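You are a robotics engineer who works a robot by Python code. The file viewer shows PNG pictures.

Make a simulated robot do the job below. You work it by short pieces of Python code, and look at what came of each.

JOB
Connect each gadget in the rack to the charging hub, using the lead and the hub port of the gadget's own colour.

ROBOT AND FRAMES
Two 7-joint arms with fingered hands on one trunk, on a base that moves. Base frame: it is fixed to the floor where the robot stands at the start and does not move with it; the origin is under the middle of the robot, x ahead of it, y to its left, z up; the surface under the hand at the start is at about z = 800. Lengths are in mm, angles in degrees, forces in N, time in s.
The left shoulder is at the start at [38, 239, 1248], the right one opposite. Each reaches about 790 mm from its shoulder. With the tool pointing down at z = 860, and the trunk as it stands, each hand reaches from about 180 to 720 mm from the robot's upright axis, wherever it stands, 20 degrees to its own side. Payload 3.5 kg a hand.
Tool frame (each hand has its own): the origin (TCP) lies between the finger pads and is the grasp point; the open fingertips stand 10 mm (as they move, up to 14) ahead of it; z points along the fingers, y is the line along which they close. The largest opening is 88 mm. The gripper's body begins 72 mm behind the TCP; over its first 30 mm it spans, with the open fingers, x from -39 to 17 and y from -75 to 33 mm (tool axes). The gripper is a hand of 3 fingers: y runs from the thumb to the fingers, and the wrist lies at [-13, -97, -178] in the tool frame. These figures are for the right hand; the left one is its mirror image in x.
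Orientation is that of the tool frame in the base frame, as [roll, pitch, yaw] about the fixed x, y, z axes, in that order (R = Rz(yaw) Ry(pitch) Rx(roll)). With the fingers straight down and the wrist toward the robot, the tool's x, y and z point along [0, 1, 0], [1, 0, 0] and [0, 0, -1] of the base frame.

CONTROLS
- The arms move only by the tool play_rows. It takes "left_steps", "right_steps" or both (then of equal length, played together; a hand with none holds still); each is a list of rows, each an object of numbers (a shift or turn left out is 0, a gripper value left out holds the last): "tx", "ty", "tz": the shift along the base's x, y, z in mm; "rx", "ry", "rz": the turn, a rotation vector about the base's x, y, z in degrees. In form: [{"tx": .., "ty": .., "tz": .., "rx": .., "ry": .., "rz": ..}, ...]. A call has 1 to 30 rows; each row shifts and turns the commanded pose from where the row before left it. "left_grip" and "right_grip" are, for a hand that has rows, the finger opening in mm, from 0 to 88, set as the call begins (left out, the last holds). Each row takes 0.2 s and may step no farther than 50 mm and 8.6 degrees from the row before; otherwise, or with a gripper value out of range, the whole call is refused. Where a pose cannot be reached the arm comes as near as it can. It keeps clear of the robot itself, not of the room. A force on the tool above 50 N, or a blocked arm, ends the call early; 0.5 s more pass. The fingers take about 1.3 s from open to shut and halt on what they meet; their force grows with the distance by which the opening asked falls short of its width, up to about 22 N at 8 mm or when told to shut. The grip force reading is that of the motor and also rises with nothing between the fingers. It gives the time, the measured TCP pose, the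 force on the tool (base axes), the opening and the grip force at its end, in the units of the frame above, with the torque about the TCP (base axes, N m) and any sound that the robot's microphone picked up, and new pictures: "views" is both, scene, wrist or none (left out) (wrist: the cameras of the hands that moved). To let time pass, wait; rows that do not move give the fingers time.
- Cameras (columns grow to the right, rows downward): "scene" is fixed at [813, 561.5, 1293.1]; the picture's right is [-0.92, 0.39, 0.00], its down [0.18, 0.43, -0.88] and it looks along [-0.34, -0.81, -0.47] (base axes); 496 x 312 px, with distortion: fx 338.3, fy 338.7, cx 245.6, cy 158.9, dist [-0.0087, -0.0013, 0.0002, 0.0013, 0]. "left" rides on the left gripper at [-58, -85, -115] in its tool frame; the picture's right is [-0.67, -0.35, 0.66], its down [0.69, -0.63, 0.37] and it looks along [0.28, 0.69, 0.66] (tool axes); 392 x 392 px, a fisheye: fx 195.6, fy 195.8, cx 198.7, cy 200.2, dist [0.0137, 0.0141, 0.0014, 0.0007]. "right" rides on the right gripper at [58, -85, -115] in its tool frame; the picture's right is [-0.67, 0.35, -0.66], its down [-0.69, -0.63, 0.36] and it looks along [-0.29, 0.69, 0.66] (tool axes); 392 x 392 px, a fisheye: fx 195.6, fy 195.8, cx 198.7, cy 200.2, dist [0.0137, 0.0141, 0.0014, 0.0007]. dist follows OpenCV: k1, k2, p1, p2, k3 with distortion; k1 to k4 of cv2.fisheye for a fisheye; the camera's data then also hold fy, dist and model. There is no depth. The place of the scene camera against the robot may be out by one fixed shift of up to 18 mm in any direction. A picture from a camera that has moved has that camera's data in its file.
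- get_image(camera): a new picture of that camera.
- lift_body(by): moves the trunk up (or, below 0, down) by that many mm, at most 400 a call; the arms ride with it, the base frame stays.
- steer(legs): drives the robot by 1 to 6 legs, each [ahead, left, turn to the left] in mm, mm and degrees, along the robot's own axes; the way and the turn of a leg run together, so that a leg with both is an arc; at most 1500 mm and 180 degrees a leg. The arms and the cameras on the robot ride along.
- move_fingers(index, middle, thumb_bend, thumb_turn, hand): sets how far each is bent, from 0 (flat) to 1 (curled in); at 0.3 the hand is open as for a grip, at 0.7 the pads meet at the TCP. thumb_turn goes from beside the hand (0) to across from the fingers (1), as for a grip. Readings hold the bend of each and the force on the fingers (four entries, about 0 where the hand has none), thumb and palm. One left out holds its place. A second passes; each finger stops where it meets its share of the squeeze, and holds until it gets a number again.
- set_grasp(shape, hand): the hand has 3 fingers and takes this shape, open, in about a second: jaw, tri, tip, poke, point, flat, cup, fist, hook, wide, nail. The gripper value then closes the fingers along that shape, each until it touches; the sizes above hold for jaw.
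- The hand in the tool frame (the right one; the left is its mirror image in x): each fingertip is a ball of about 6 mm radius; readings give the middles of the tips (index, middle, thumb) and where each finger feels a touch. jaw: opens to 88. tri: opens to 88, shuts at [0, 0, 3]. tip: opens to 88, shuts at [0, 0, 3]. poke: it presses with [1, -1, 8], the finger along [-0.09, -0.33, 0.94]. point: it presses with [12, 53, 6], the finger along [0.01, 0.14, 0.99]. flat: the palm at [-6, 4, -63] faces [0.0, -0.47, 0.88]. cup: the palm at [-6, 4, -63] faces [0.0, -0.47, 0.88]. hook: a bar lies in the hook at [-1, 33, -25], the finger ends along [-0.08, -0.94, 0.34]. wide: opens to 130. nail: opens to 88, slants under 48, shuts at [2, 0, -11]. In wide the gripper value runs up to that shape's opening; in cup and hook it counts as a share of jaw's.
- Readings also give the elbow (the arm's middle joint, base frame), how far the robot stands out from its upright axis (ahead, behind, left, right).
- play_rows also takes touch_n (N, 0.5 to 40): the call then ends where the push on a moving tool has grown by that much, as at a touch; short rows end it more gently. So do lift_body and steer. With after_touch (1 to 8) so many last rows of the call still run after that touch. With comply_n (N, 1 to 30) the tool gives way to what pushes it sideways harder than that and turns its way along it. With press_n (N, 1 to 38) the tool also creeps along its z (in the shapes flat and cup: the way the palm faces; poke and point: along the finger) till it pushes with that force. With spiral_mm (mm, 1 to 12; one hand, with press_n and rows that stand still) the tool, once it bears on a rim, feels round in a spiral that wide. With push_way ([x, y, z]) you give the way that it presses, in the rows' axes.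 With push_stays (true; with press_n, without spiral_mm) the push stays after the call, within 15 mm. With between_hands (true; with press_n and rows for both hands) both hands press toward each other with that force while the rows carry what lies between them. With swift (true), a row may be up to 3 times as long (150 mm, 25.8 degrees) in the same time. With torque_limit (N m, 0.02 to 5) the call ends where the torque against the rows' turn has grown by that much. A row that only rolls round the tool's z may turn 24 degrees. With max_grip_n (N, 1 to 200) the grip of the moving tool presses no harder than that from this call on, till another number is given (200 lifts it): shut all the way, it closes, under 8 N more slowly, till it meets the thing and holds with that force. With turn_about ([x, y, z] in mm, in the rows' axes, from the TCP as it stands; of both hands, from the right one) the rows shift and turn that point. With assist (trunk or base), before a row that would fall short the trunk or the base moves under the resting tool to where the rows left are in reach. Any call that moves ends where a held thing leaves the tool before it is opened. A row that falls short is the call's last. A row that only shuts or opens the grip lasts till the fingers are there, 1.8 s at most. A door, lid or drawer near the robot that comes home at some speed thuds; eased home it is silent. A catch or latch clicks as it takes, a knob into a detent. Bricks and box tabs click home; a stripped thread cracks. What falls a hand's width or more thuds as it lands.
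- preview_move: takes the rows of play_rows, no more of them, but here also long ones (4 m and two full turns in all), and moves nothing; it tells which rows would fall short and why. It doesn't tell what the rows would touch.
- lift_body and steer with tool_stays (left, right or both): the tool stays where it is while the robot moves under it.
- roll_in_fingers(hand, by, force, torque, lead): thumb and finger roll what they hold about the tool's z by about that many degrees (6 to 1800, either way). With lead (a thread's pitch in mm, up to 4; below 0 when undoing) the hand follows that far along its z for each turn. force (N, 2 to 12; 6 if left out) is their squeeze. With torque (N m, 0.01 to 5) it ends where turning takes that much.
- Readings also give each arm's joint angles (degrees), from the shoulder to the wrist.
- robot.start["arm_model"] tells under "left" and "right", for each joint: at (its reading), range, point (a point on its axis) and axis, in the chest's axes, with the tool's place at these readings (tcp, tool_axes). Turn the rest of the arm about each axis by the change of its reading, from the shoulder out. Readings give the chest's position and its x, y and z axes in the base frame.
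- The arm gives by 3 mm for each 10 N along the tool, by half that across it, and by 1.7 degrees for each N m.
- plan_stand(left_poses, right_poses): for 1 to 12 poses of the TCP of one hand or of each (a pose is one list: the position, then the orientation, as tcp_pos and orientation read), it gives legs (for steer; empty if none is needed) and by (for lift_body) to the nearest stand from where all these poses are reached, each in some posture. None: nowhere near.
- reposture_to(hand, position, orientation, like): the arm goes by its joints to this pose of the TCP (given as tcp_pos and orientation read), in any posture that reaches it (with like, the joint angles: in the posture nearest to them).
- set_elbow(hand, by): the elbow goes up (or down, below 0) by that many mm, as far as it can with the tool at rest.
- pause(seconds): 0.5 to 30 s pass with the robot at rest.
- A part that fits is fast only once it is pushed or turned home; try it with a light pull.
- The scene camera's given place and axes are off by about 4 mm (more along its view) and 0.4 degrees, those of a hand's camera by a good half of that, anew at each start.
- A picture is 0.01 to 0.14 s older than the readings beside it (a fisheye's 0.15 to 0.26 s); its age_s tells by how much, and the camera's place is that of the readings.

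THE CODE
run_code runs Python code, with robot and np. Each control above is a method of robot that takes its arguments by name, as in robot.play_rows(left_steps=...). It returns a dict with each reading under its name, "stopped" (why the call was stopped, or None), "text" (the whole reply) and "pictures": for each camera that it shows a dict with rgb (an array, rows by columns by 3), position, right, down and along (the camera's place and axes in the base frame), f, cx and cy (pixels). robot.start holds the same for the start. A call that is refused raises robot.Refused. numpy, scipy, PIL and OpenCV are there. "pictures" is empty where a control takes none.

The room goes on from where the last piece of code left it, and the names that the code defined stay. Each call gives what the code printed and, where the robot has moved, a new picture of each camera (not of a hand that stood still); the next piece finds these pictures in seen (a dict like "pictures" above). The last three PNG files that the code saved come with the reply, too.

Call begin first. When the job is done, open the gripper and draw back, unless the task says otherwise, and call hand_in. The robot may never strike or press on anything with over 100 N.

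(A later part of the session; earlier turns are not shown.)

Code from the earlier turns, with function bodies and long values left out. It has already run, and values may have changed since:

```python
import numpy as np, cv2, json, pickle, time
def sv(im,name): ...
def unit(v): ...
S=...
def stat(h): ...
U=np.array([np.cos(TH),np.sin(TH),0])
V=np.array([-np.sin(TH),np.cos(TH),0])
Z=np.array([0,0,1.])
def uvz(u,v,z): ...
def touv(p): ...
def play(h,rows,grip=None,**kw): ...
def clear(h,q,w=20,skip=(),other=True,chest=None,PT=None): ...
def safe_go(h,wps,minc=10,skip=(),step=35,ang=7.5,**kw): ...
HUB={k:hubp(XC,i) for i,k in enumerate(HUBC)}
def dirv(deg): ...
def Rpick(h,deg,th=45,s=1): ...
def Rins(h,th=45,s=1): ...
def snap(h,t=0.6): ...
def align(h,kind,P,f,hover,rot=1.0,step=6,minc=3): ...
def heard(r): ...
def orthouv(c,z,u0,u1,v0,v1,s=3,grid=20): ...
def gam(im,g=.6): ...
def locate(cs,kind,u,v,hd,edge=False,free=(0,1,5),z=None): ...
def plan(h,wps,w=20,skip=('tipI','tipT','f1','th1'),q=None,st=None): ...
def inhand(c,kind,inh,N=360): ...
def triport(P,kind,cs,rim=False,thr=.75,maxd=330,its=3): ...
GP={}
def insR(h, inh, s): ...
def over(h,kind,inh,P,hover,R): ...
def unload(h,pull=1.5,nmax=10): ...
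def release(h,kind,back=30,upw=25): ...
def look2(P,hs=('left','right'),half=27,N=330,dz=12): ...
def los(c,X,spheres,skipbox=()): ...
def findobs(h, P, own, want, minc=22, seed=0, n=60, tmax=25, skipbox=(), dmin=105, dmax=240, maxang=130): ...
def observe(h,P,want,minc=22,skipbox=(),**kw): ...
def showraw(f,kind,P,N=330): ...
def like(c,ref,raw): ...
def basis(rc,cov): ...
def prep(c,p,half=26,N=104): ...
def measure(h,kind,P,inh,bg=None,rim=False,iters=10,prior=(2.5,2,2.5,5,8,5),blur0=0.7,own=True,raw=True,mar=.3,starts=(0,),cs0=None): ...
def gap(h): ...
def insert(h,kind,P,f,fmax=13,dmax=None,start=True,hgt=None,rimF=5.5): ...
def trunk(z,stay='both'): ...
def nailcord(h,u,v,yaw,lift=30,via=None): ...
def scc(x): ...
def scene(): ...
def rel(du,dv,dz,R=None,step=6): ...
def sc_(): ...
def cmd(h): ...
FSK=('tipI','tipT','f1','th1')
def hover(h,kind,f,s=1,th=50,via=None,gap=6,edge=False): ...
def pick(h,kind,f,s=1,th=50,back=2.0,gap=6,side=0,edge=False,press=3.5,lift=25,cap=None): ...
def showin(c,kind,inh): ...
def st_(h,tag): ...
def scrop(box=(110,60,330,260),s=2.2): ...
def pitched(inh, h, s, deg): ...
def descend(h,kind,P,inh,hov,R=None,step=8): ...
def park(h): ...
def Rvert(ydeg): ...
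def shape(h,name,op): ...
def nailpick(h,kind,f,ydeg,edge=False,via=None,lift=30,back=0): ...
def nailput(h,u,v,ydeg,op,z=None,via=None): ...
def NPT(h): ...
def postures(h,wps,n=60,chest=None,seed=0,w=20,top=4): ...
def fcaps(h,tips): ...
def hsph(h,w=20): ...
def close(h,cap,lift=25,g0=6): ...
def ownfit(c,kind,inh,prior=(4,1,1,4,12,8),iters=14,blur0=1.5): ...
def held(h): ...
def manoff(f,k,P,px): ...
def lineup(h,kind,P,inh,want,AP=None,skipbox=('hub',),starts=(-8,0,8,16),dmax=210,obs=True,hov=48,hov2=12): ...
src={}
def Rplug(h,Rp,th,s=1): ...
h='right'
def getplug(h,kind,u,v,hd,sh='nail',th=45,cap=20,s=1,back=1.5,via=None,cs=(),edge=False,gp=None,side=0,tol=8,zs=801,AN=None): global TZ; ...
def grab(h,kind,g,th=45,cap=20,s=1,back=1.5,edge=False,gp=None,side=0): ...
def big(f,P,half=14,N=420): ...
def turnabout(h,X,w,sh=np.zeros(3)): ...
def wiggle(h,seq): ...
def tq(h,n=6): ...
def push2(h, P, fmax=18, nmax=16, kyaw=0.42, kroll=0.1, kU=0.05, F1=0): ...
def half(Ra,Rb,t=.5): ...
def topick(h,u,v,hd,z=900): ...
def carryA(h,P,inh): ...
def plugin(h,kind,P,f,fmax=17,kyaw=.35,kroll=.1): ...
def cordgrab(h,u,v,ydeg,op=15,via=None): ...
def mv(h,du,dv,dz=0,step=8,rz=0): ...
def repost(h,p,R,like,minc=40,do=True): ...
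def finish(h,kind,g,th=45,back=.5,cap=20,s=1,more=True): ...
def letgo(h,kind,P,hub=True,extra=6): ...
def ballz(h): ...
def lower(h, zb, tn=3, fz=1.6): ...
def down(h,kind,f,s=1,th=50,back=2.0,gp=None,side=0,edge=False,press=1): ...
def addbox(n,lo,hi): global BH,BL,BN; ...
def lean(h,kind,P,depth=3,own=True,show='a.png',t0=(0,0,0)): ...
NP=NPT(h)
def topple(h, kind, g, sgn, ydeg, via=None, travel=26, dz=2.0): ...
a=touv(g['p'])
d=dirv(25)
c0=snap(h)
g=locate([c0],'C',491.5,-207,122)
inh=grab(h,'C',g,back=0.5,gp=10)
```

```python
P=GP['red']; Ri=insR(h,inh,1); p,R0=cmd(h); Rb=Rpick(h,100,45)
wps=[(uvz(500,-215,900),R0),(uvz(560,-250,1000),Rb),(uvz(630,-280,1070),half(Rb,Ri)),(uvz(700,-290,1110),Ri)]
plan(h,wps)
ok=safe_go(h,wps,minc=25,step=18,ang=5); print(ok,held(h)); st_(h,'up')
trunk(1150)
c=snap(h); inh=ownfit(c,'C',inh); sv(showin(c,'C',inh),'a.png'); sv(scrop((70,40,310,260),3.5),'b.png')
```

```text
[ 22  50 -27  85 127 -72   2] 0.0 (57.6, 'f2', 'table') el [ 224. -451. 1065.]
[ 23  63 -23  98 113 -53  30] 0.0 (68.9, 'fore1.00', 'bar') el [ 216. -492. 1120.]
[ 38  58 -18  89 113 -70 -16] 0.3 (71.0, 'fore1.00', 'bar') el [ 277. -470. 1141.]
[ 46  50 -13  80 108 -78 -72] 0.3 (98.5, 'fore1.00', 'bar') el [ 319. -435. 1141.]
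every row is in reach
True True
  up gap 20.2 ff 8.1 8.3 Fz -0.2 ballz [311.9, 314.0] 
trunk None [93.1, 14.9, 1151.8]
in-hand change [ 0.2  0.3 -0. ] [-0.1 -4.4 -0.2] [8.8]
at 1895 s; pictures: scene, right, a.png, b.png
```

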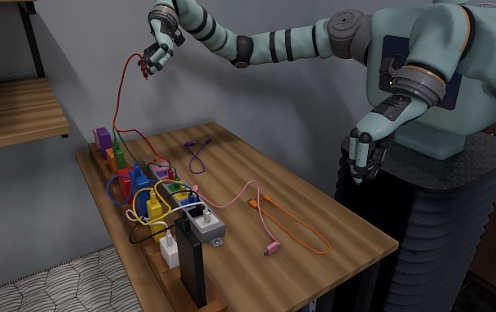

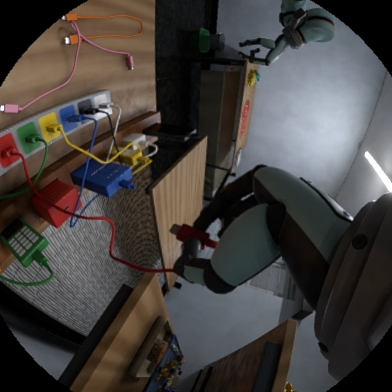

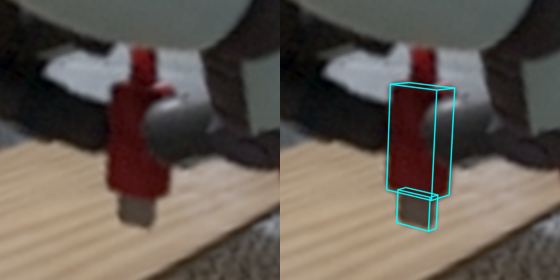

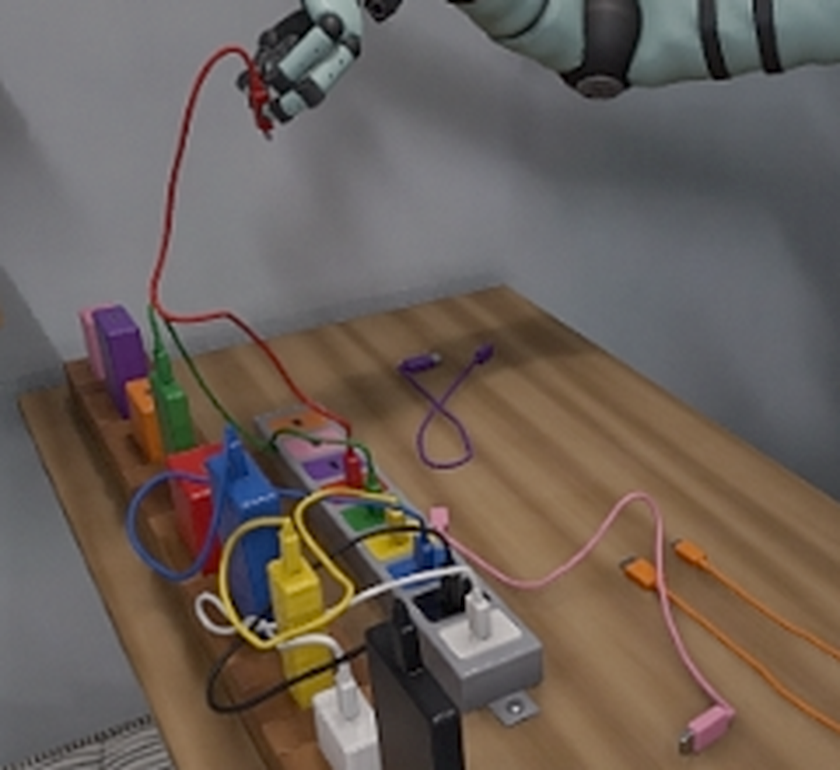

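```python
Ri=insR(h,inh,1)
wps2=[(uvz(765,-345,1100),Ri),(uvz(785,-325,1040),Ri),(over(h,'C',inh,P,60,Ri),Ri)]
plan(h,wps2+[(over(h,'C',inh,P,-12,Ri),Ri)])
ok=safe_go(h,wps2,minc=10,step=15,ang=4); print(ok,held(h)); st_(h,'up')
c=snap(h); inh=ownfit(c,'C',inh); sv(showin(c,'C',inh),'a.png'); sv(scrop((60,60,300,260),3.5),'b.png')
```

```text
[ 65  54 -11  62 116 -87 -80] 0.0 (110.4, 'fore1.00', 'bar') el [ 379. -428. 1102.]
[ 62  48 -11  59 110 -81 -86] 0.4 (85.1, 'th2', 'greenP') el [ 386. -409. 1074.]
[ 53  43 -13  69 102 -71 -85] 0.0 (39.8, 'f2', 'blueP') el [ 369. -401. 1024.]
[ 49  38 -12  63 100 -66 -96] 0.0 (12.5, 'f2', 'blueG') el [ 360. -385.  994.]
every row is in reach
True True
  up gap 20.9 ff 7.7 7.8 Fz -0.4 ballz [172.9, 175.1] 
in-hand change [ 0.1 -0.1  0.4] [1.8 1.8 1.1] [24.8]
at 1899 s; pictures: scene, right, a.png, b.png
```

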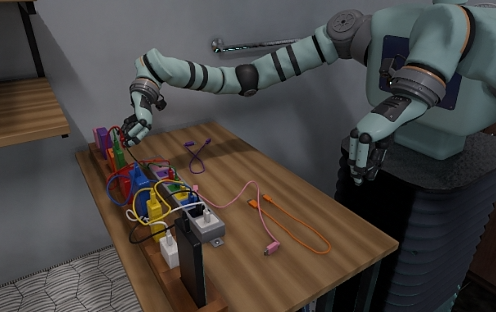

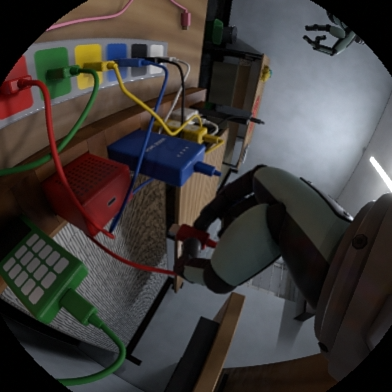

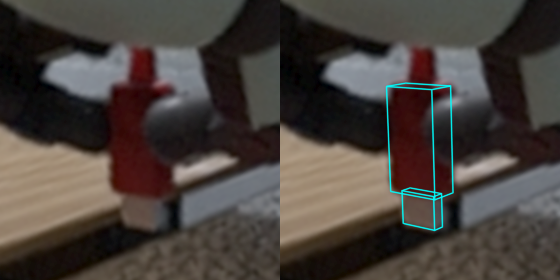

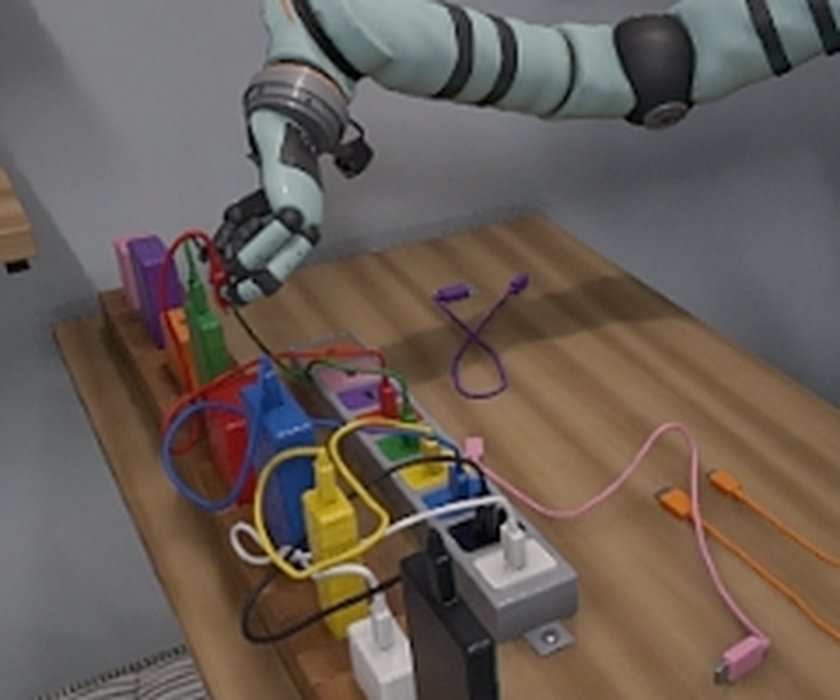

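```python
S.el=(0.24,0.36); S.vmin=-330
f=lineup(h,'C',P,inh,unit(-U*.8+V*.5+Z*.3),skipbox=('redG',),starts=(-6,0,6),hov=52,dmax=225); big(f,P)
```

```text
view left True of 60 D 220 dir [-0.8   0.52  0.3 ] tcp [ 735. -129. 1001.] (41.9, 'tipT', 'yellowP')
starts [(-6, 0.48), (0, 0.39), (6, 0.46)]
tip-port [-1.4  1.7 12.9] tilt [-1.7  1.9 -3.1] anch [(1.3, 0.95), (0.9, 0.94)] sd [0.2 0.3 0.5 2.6 1.8 1.1] sc [10.1 14.7] centre-ball [ 2.7  0.7 -1.8]
tip-port [ 1.  -1.4  6.2] tilt [-3.7 -0.2  1.5] anch [(1.3, 0.95), (1.6, 0.84)] sd [0.2 0.3 0.4 2.  1.4 1.1] sc [16.3 25.6] centre-ball [ 3.6  1.  -1.7]
at 1908 s; pictures: scene, right, left, m.png, b.png
```

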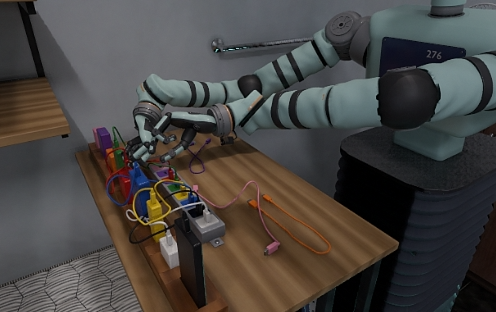

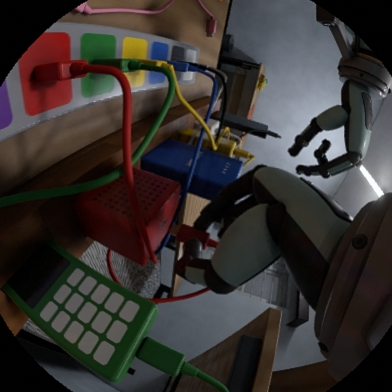

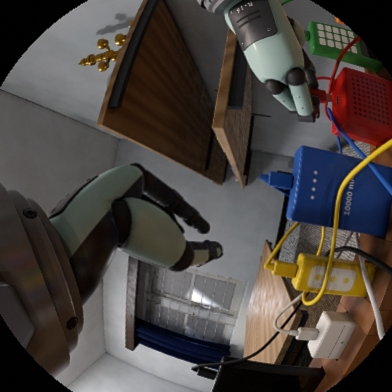

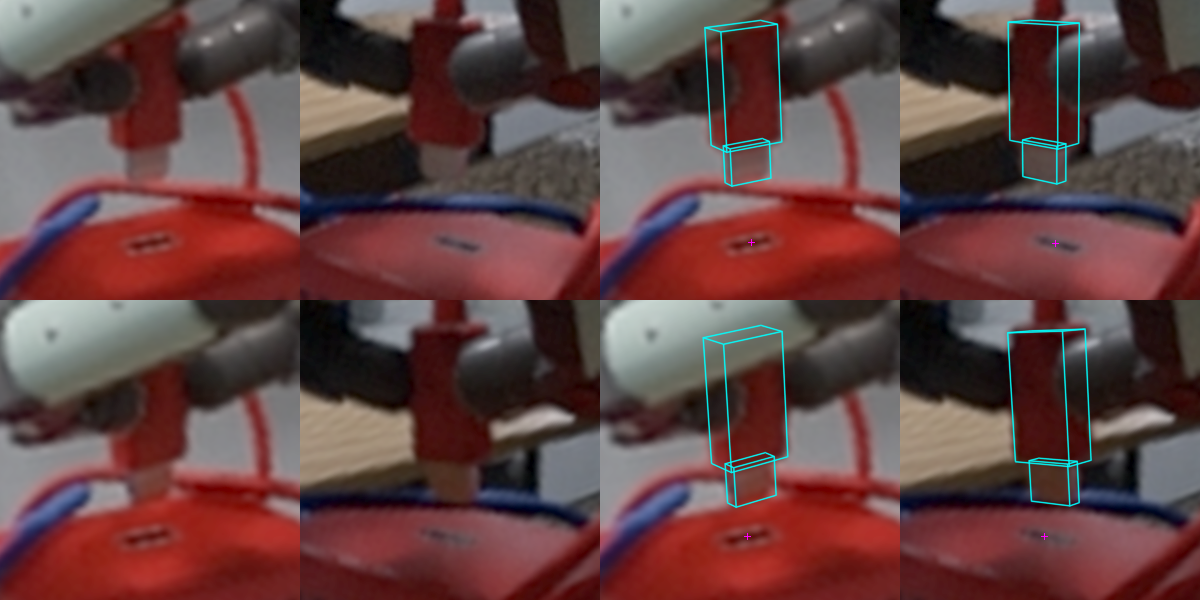

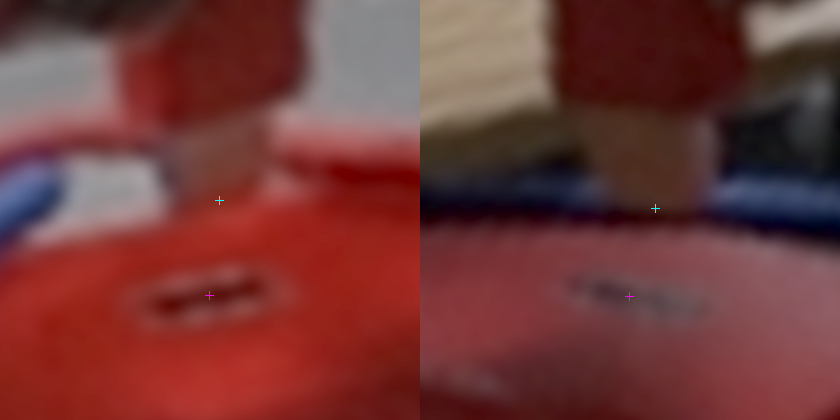

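```python
align(h,'C',P,f,6)
f=measure(h,'C',P,f['inh'],bg=S.bg,prior=(1.5,1.5,1.5,3,4,3)); big(f,P)
if np.abs(f['tilt']).max()<3 and np.abs(f['e'][:2]).max()<2:
    ok=plugin(h,'C',P,f,kyaw=.35,kroll=.3,fmax=12.5); print(ok, S.r.get('right_touch'))
    sv(look2(P),'a.png')
```

```text
tip-port [-0.6  1.2  5.6] tilt [ 2.1 -1.1 -1. ] anch [(1.3, 0.95), (0.9, 0.74)] sd [0.3 0.3 0.4 2.  1.5 1.2] sc [12.  31.5] centre-ball [ 3.1  0.8 -1.3]
1.5:0(0,-1)g8,w20 0.5:-0(-1,-1)g8,w20 -0.5:0(0,-2)g8,w20 -1.5:1(-2,0)g10,w20 -2.5:2(0,-2)g15,w21 -3.5:3(-1,-0)g18,w20 -4.5:6(-1,1)g18,w20
1:5(-2,-1)T20,w20 2:6(-0,-0)T10,w20 3:6(-1,-1)T-30,w19 4:8(-2,-1)T30,w19 5:7(-1,-2)T-20,w19 6:11(-2,-1)T-20,w19 7:10(-2,-2)T10,w19 8:10(-2,-2)T10,w19 heard: snap 9:10(-0,-1)T10,w19
True [[3.5, 4.9, -10.8], None, [2.0, -7.8, -11.0]]
at 1924 s; pictures: scene, right, m.png, b.png, a.png
```

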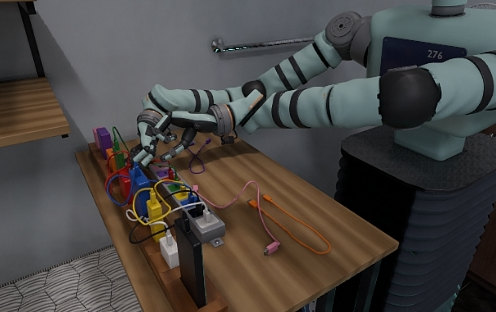

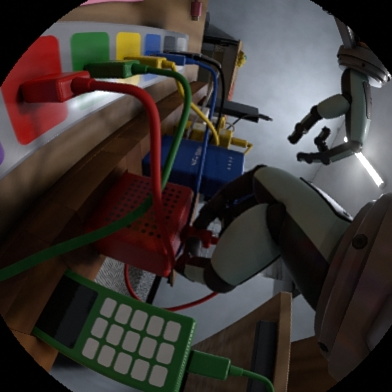

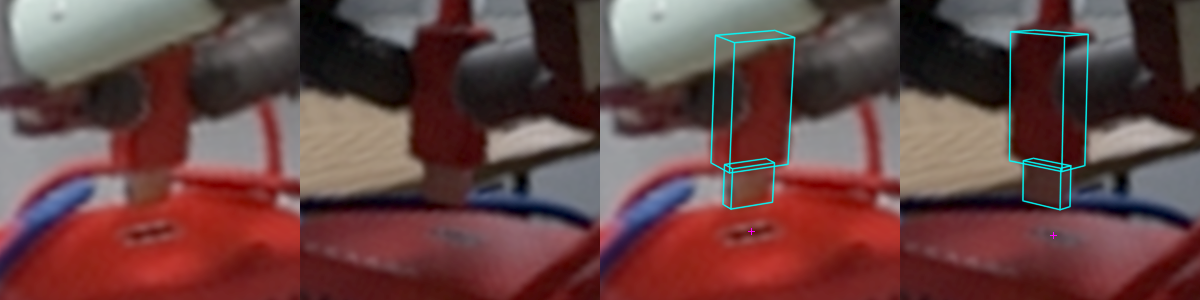

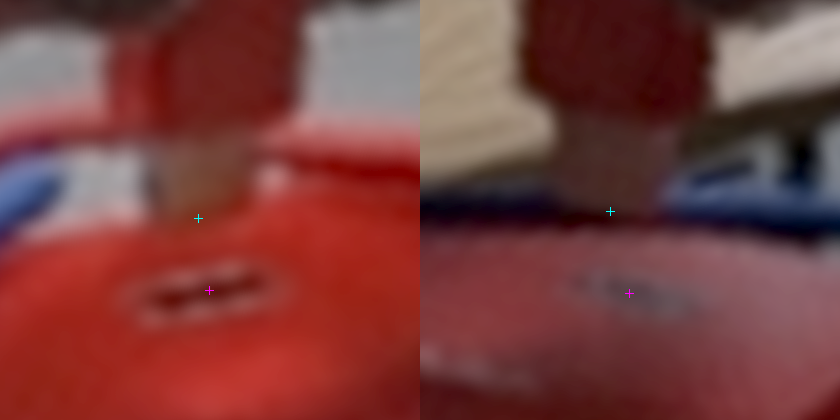

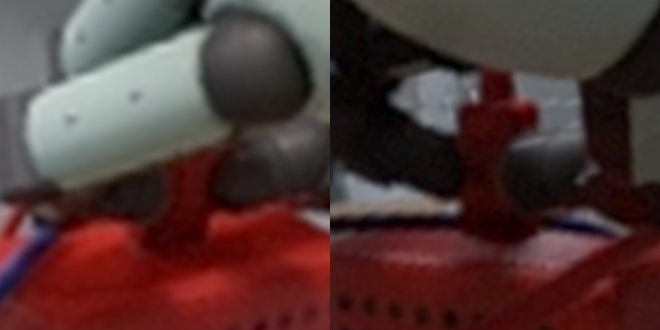

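```python
play(h,[dict(tz=1,rz=1)]*3+[{'tx':0}]); letgo(h,'C',P,hub=False,extra=7)
a=touv(GP['red']); addbox('redP',a+[-6,-8,0],a+[6,8,50])
p,R0=cmd(h); print(safe_go(h,[(uvz(690,-290,990),R0),(uvz(610,-330,1010),Rins(h,45))],minc=15))
sv(scrop((60,80,320,280),3.5),'b.png')
```

```text
unload 4.8 1.9
  open gap 31.0 ff 0.1 0.0 Fz -0.2 ballz [109.3, 105.2] 
True
True
at 1936 s; pictures: scene, right, left, a.png, b.png
```

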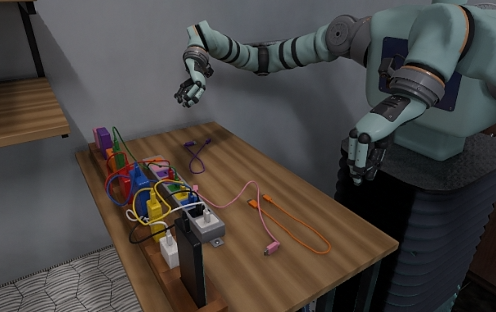

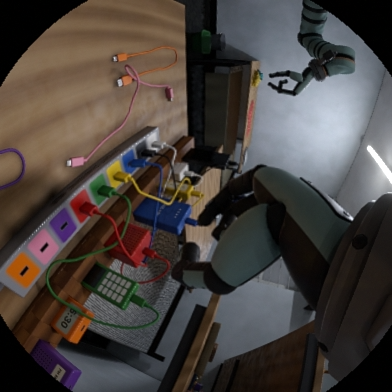

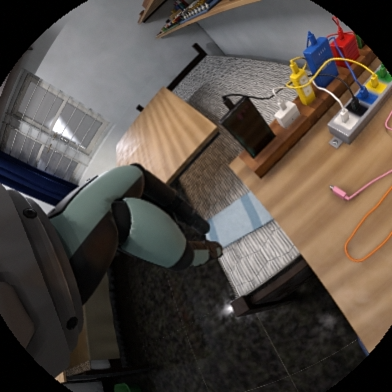

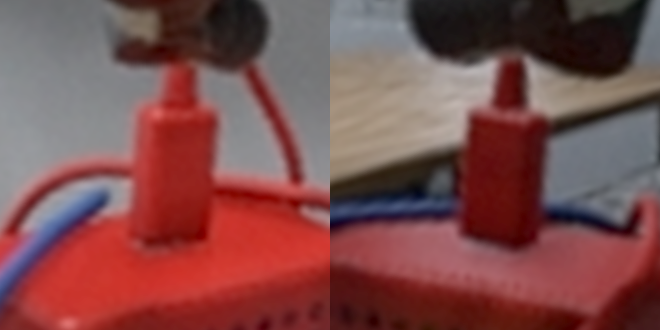

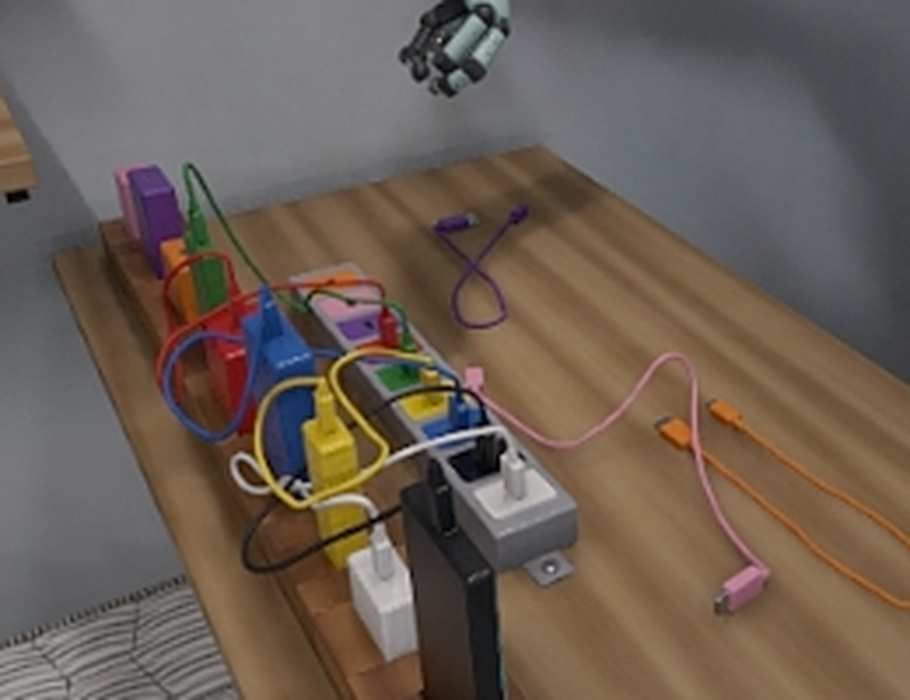

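```python
trunk(1245); p,R0=cmd(h); Rb=Rpick(h,60,45); R=Rvert(-90)
wps=[(uvz(590,-330,1000),half(R0,Rb)),(uvz(560,-380,970),Rb),(uvz(530,-500,920),Rpick(h,20,15)),(uvz(500,-545,885),R)]
plan(h,wps+[(uvz(510,-525,807)-R@NP,R),(uvz(540,-470,850),Rvert(0)),(uvz(570,-410,830),Rvert(100))])
print(safe_go(h,wps,minc=25)); c0=snap(h)
sv(gam(orthouv(c0,804,400,640,-600,-300,s=3)),'a.png')
g=locate([c0],'A',510,-525,180); sv(gam(g['im']),'p.png')
```

```text
trunk None [67.3, 10.2, 1245.1]
[ 10  54  -3 103  88 -47  -9] 0.5 (80.6, 'fore1.00', 'bar') el [ 173. -479. 1071.]
[  0  47   7 106  70 -56  66] 0.5 (81.0, 'fore1.00', 'bar') el [ 125. -461. 1039.]
[   7   44    4  102   43 -101  112] 0.0 (99.4, 'fore1.00', 'bar') el [ 161. -449. 1032.]
[  16   39    5   87   43 -123  124] 0.0 (97.4, 'f2', 'wall') el [ 204. -425. 1024.]
[  17   36   -6   73   34 -105  125] 0.0 (15.7, 'f2', 'table') el [ 211. -410. 1015.]
[ 13  68 -28  87  67 -42  30] 0.1 (19.9, 'f2', 'table') el [ 174. -510. 1125.]
[  58   37  -34    6  127 -111  -97] 7.1 (50.0, 'f2', 'table') el [ 376. -357. 1137.]
every row is in reach
True
plug [ 510.  -523.6  805. ] head -179.7 sd [0.7 0.7 0.5] sc [7.] off 0.0 step 0.15
at 1946 s; pictures: scene, right, a.png, p.png
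```

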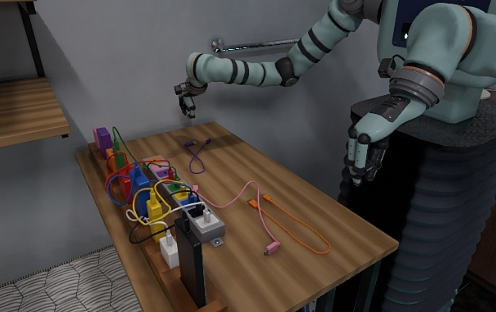

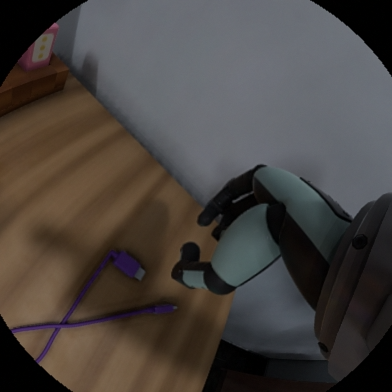

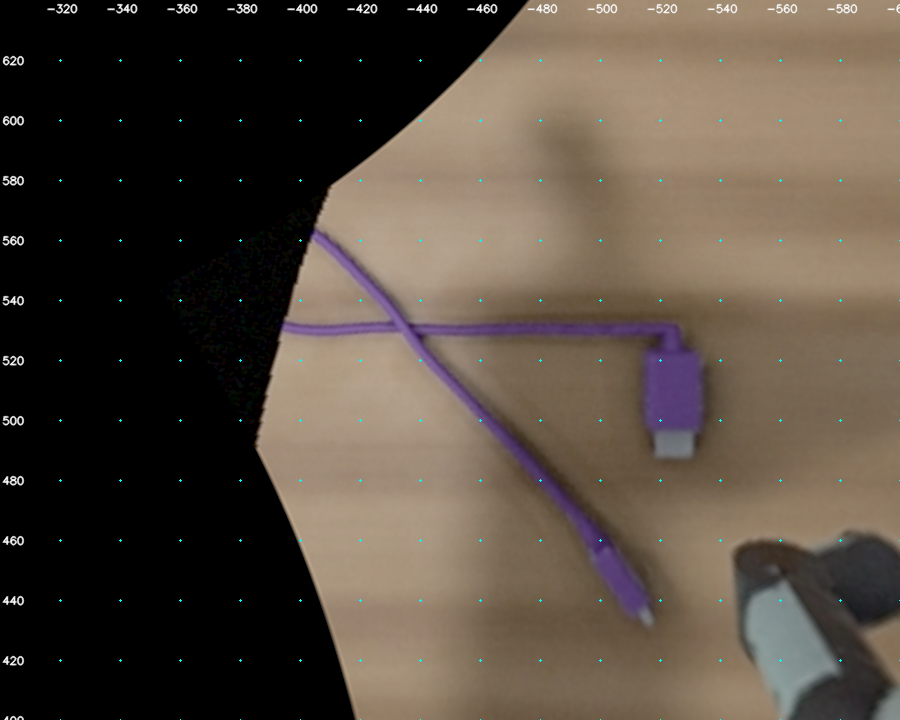

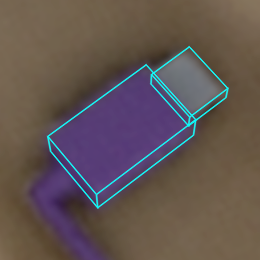

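```python
s_=src['nailpick'][1].replace("r=play(h,[dict(tz=-4)]*2+[dict(tz=-1.5)]*12,touch_n=2.5); st_(h,'down')","play(h,[dict(tz=-4)]*2); lower(h,5.5); st_(h,'down')")
open('lib48.py','w').write(s_); exec(s_)
print(nailpick(h,'A',g,-90,lift=30))
wps=[(uvz(500,-490,850)-Rvert(-45)@NP,Rvert(-45)),(uvz(490,-440,850)-Rvert(10)@NP,Rvert(10)),(uvz(490,-400,845)-Rvert(60)@NP,Rvert(60)),(uvz(490,-380,835)-Rvert(103)@NP,Rvert(103))]
plan(h,wps)
```

```text
down gap 38.5 ff 1.7 0.0 Fz 1.3 ballz [4.8, 5.8] 
  closed gap 26.3 ff 7.4 6.7 Fz 1.0 ballz [5.0, 5.4] 
  lifted gap 26.3 ff 5.9 5.9 Fz -0.1 ballz [34.0, 34.4] 
True
[  3  52 -11  96  40 -79  88] 0.0 (46.1, 'f2', 'table') el [ 139. -472. 1058.]
[  5  72 -29  95  69 -35  21] 0.1 (47.7, 'fore1.00', 'bar') el [ 143. -519. 1141.]
[ 17  66 -33  79 123 -60 -55] 0.1 (49.1, 'fore1.00', 'bar') el [ 189. -501. 1122.]
[ 32  56 -39  61 134 -97 -80] 0.5 (43.7, 'f2', 'table') el [ 259. -461. 1105.]
every row is in reach
at 1956 s; pictures: scene, right
```

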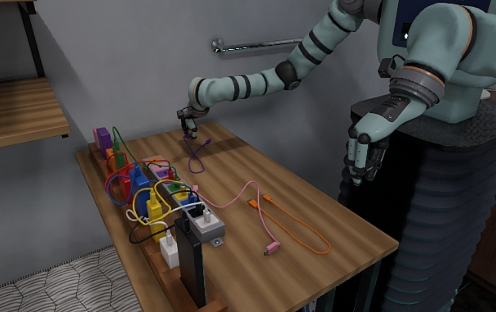

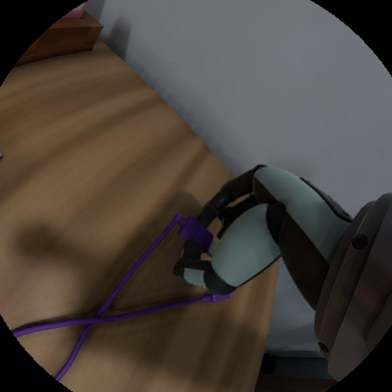

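```python
print(safe_go(h,wps,minc=20,step=12,ang=5)); st_(h,'there')
c0=snap(h); sv(gam(orthouv(c0,804,400,640,-560,-260,s=3)),'a.png'); sv(scrop((140,100,290,220),5),'b.png')
```

```text
True
  there gap 25.2 ff 6.4 6.4 Fz 0.2 ballz [32.6, 33.7]
at 1966 s; pictures: scene, right, a.png, b.png
```

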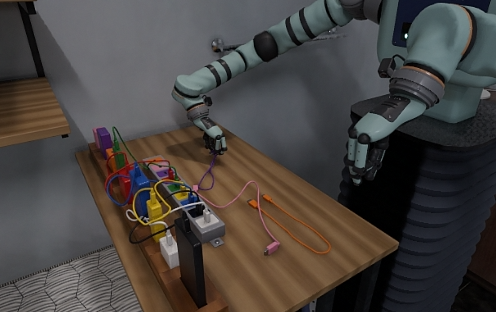

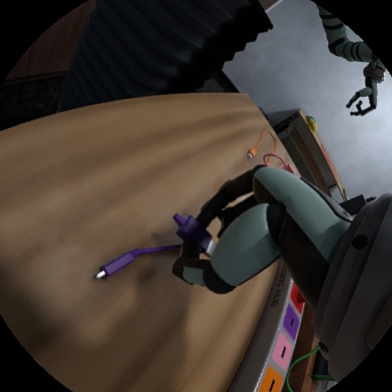

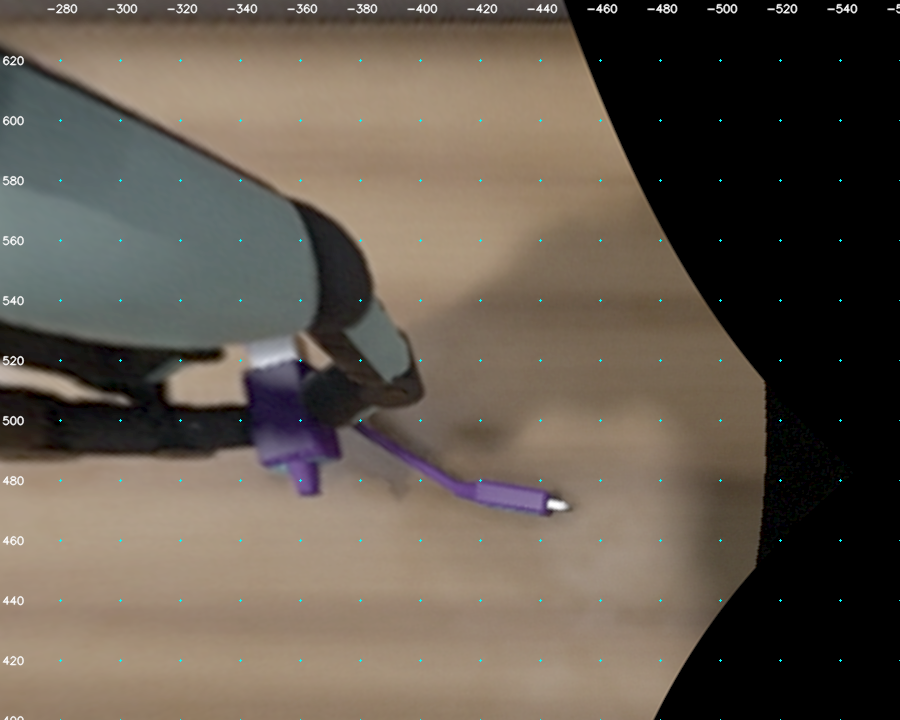

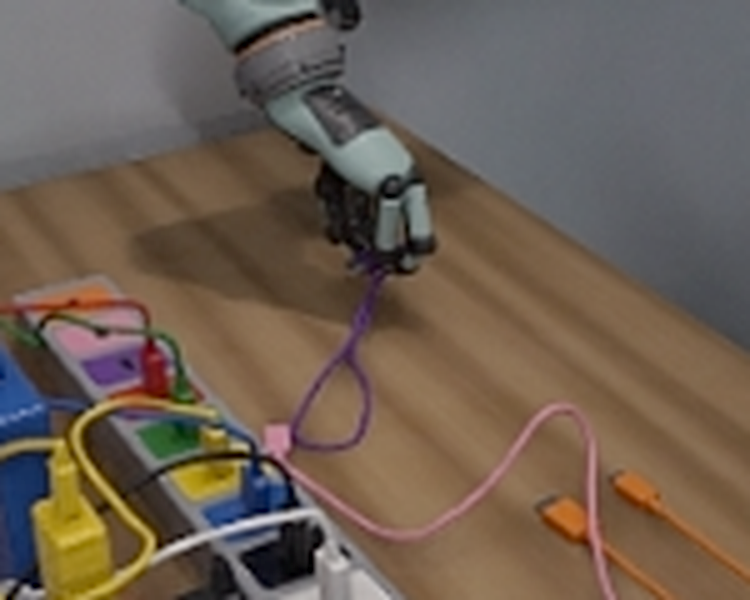

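```python
R=Rvert(80)
wps=[(uvz(530,-400,835)-Rvert(90)@NP,Rvert(90)),(uvz(563,-405,830)-R@NP,R)]
plan(h,wps+[(uvz(563,-405,807)-R@NP,R)])
if safe_go(h,wps,minc=15,step=8,ang=4):
    sv(scrop((140,100,290,220),5),'b.png')
    play(h,[dict(tz=-4)]*3); lower(h,6.5); st_(h,'put')
    play(h,[{'tx':0}]*5,grip=26); mv(h,0,0,18,step=6); mv(h,-5,5,45,step=15)
    print(safe_go(h,[(uvz(540,-400,900),Rvert(10)),(uvz(540,-440,900),Rpick(h,20,25))],minc=20))
c0=snap(h); sv(gam(orthouv(c0,804,420,660,-520,-220,s=3)),'a.png')
```

```text
[ 36  51 -35  48 132 -95 -77] 0.0 (43.2, 'f2', 'table') el [ 281. -442. 1101.]
[ 41  47 -34  36 130 -91 -77] 0.1 (38.7, 'f2', 'table') el [ 308. -420. 1103.]
[ 45  41 -34  23 129 -91 -85] 0.1 (15.7, 'f2', 'table') el [ 327. -394. 1100.]
every row is in reach
  put gap 25.2 ff 6.4 6.4 Fz 0.2 ballz [6.0, 7.1] 
True
at 1981 s; pictures: scene, right, b.png, a.png
```

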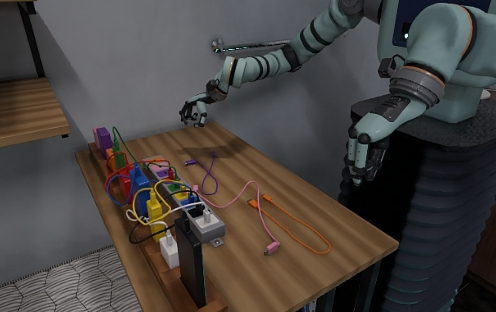

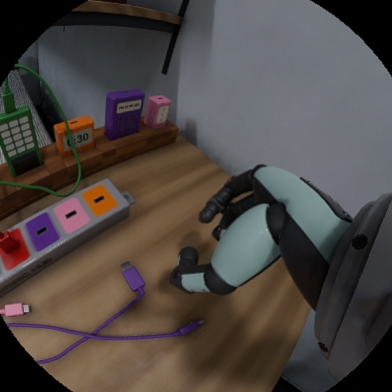

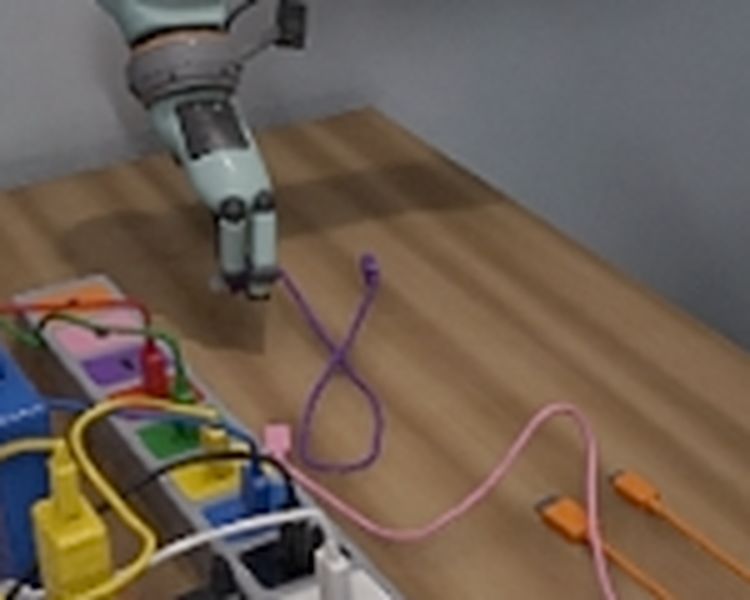

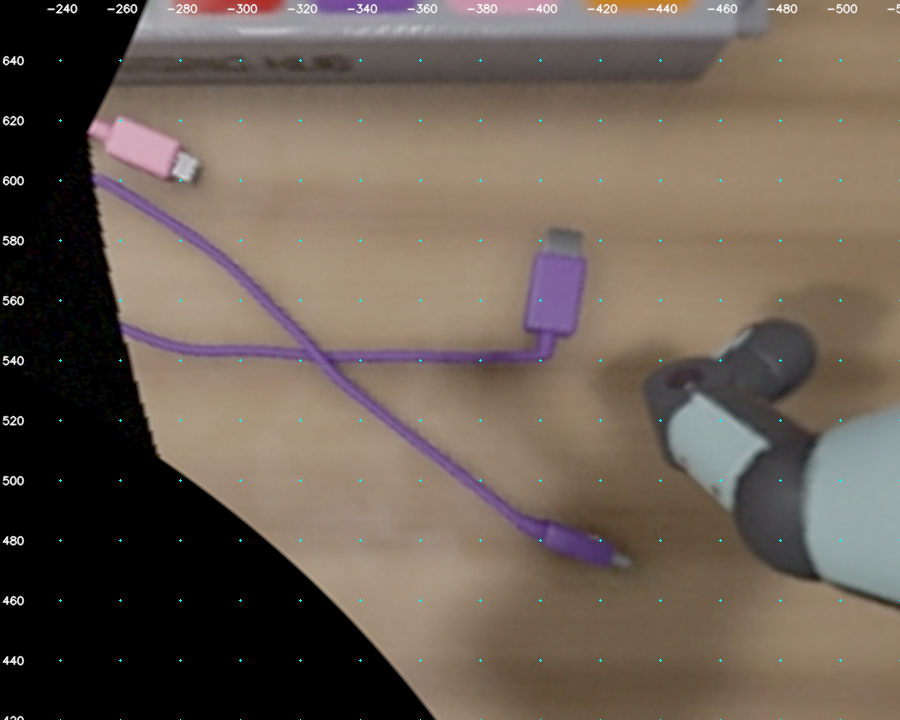

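```python
inh=getplug(h,'A',562,-404.5,-7,cs=[c0],back=0.5)
P=HUB['purple']; Ri=insR(h,inh,1); Rb=Rpick(h,60,45); p,R0=cmd(h)
wps=[(uvz(560,-405,875),R0),(uvz(585,-390,925),Rb),(uvz(605,-360,940),half(Rb,Ri)),(over(h,'A',inh,P-V*12-U*20,65,Ri),Ri),(over(h,'A',inh,P,50,Ri),Ri)]
plan(h,wps+[(over(h,'A',inh,P,-14,Ri),Ri)])
```

```text
plug [ 561.4 -403.9  805. ] head -9.5 sd [0.4 0.5 0.4] sc [10.9  7.6 10.8] off 0.8 step 0.15
  down gap 38.8 ff 0.0 0.1 Fz 3.0 ballz [6.3, 5.9] 
  closed gap 27.0 ff 7.1 4.6 Fz 4.0 ballz [6.4, 6.7] 
  tight gap 23.7 ff 7.5 7.4 Fz -1.0 ballz [29.3, 29.8] 
in-hand change [-0.  -0.3  0.4] [-3.2 -6.7 -1.7] [14.7]
theta 38.3 inh [  2.1  -2.1 -10.2] tips [[2.3, 9.4, -10.1], [2.7, -14.3, -10.4]]
[  7  11   1  99 -11 -87 145] 0.0 (58.1, 'f2', 'table') el [ 157. -296.  954.]
[ 12  70 -30  94  61 -20  79] 0.2 (51.9, 'fore1.00', 'bar') el [ 169. -514. 1140.]
[ 32  78 -56  94  36   3  37] 0.4 (52.5, 'fore1.00', 'bar') el [ 216. -516. 1190.]
[ 51  71 -78  78  -5  21   5] 0.3 (75.1, 'fore0.75', 'bar') el [ 277. -488. 1196.]
[ 52  65 -79  72  -6  23   4] 0.0 (76.1, 'f2', 'hub') el [ 296. -471. 1180.]
[ 46  55 -75  58  -7  29  -4] 0.0 (12.1, 'f2', 'hub') el [ 302. -444. 1129.]
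every row is in reach
at 2000 s; pictures: scene, right, p.png
```

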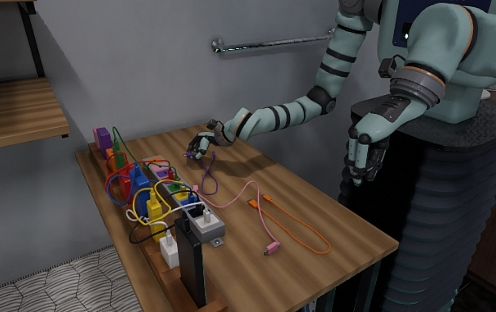

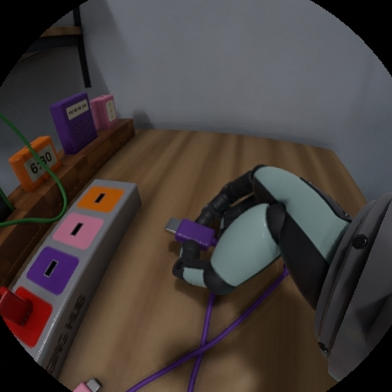

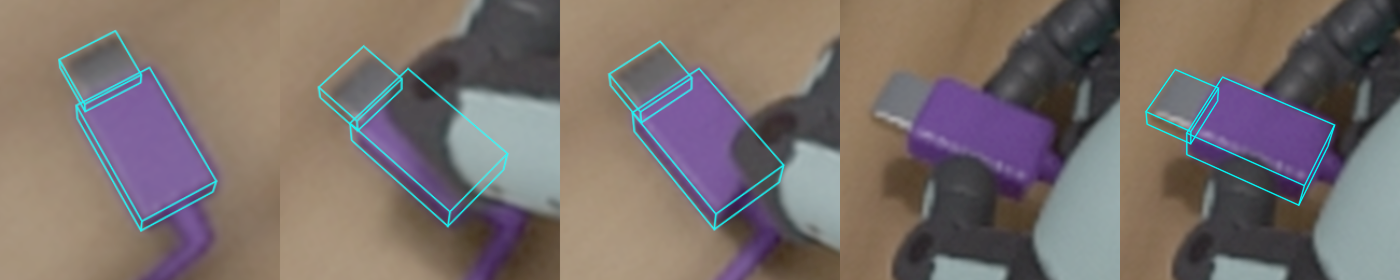

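```python
wps=[(uvz(560,-400,880),R0),(uvz(585,-330,960),Rb),(uvz(610,-320,975),half(Rb,Ri)),(over(h,'A',inh,P-U*20,80,Ri),Ri),(over(h,'A',inh,P,50,Ri),Ri)]
plan(h,wps+[(over(h,'A',inh,P,-14,Ri),Ri)])
ok=safe_go(h,wps,minc=25,step=15,ang=5); print(ok,held(h)); st_(h,'over'); stat(h)
c=snap(h); inh=ownfit(c,'A',inh); sv(showin(c,'A',inh),'a.png'); sv(scrop((110,90,330,260),4),'b.png')
```

```text
[  7  10   1 100 -11 -88 144] 0.0 (60.6, 'f2', 'table') el [ 158. -292.  954.]
[  8  58 -14 106  55 -43  87] 0.1 (71.6, 'fore1.00', 'bar') el [ 161. -488. 1086.]
[ 29  75 -45 101  50 -11  27] 0.5 (56.9, 'fore1.00', 'bar') el [ 214. -514. 1178.]
[ 60  73 -90  82  14  19  -8] 0.4 (77.4, 'fore1.00', 'bar') el [ 288. -486. 1223.]
[ 58  66 -90  72  13  24 -10] 0.0 (76.1, 'f2', 'hub') el [ 307. -467. 1197.]
[ 52  56 -87  58  12  30 -16] 0.0 (12.1, 'f2', 'hub') el [ 314. -441. 1145.]
every row is in reach
True True
  over gap 23.7 ff 8.3 8.3 Fz -0.1 ballz [101.6, 102.4] 
right p [ 716.6 -224.8  898.8] o [-178.    51.7 -172. ] F [ 0.1  0.1 -0.1] w 10.6 g 9.3 q [ 58  67 -89  74  14  22 -10] el [ 380 -414 1198] stop None
in-hand change [ 0.6 -0.6  0. ] [ 0.5 -3.  -0.2] [13.6]
at 2012 s; pictures: scene, right, a.png, b.png
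```

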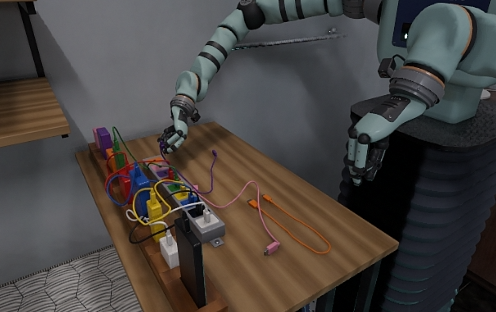

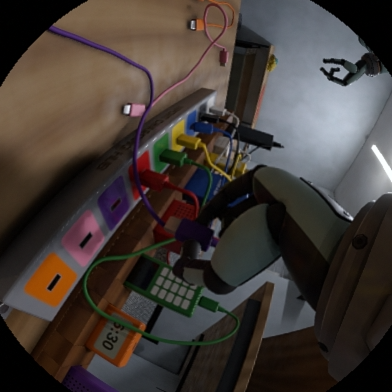

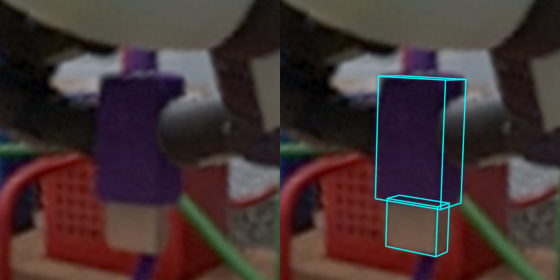

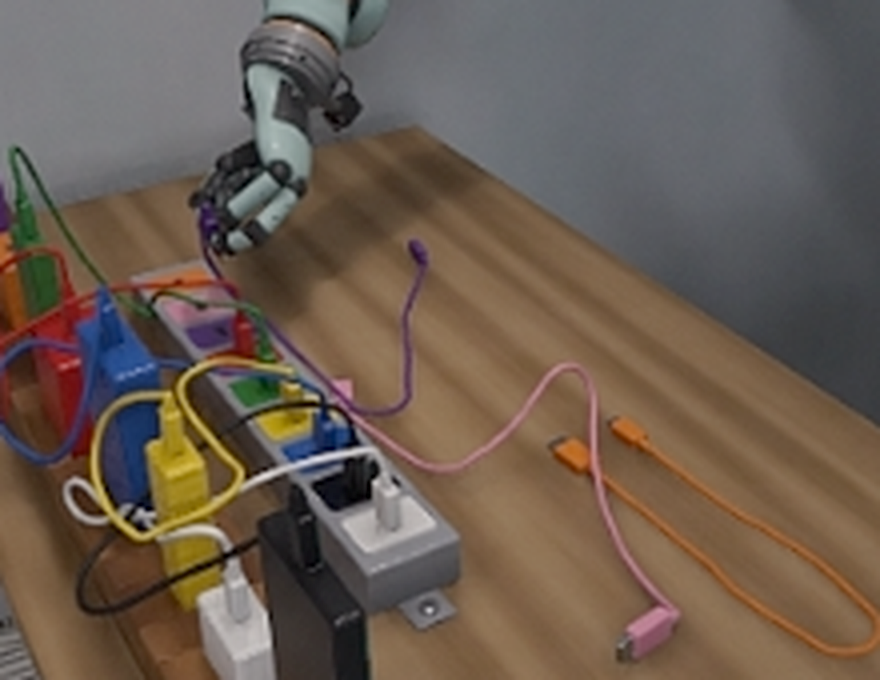

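```python
trunk(1160); stat(h); print(clear(h,S.r[h+'_joint angles'],10,skip=FSK))
Ri=insR(h,inh,1); print(safe_go(h,[(over(h,'A',inh,P,50,Ri),Ri)],minc=8,step=10,ang=3))
S.el=(0.27,0.45); S.vmin=-370
f=lineup(h,'A',P,inh,unit(-U*.85+V*.4+Z*.35),starts=(-8,0,8),dmax=250)
```

```text
trunk None [89.5, 14.5, 1160.1]
right p [ 716.3 -224.9  899.9] o [-178.    51.9 -172. ] F [ 0.6  0.5 -0.5] w 10.7 g 9.1 q [ 73  83 -95  92  12  16   1] el [ 378 -442 1181] stop None
(79.9, 'f2', 'hub')
True
view left True of 60 D 224 dir [-0.85  0.4   0.34] tcp [ 616. -229.  887.] (42.9, 'tipT', 'hub')
starts [(-8, 0.6), (0, 0.53), (8, 0.47)]
tip-port [-4.1 -0.8 12.9] tilt [-4.4  6.  -2. ] anch [(1.5, 0.9), (1.1, 0.88)] sd [0.2 0.3 0.4 2.7 1.3 0.8] sc [16.9 12.5] centre-ball [ 0.   0.5 -0.7]
tip-port [-0.6  0.2  7. ] tilt [-0.1  2.7 -1.2] anch [(1.5, 0.9), (3.6, 0.63)] sd [0.3 0.3 0.5 2.3 1.5 1. ] sc [14.5 18. ] centre-ball [-0.   0.4 -0.8]
at 2025 s; pictures: scene, right, left, m.png
```

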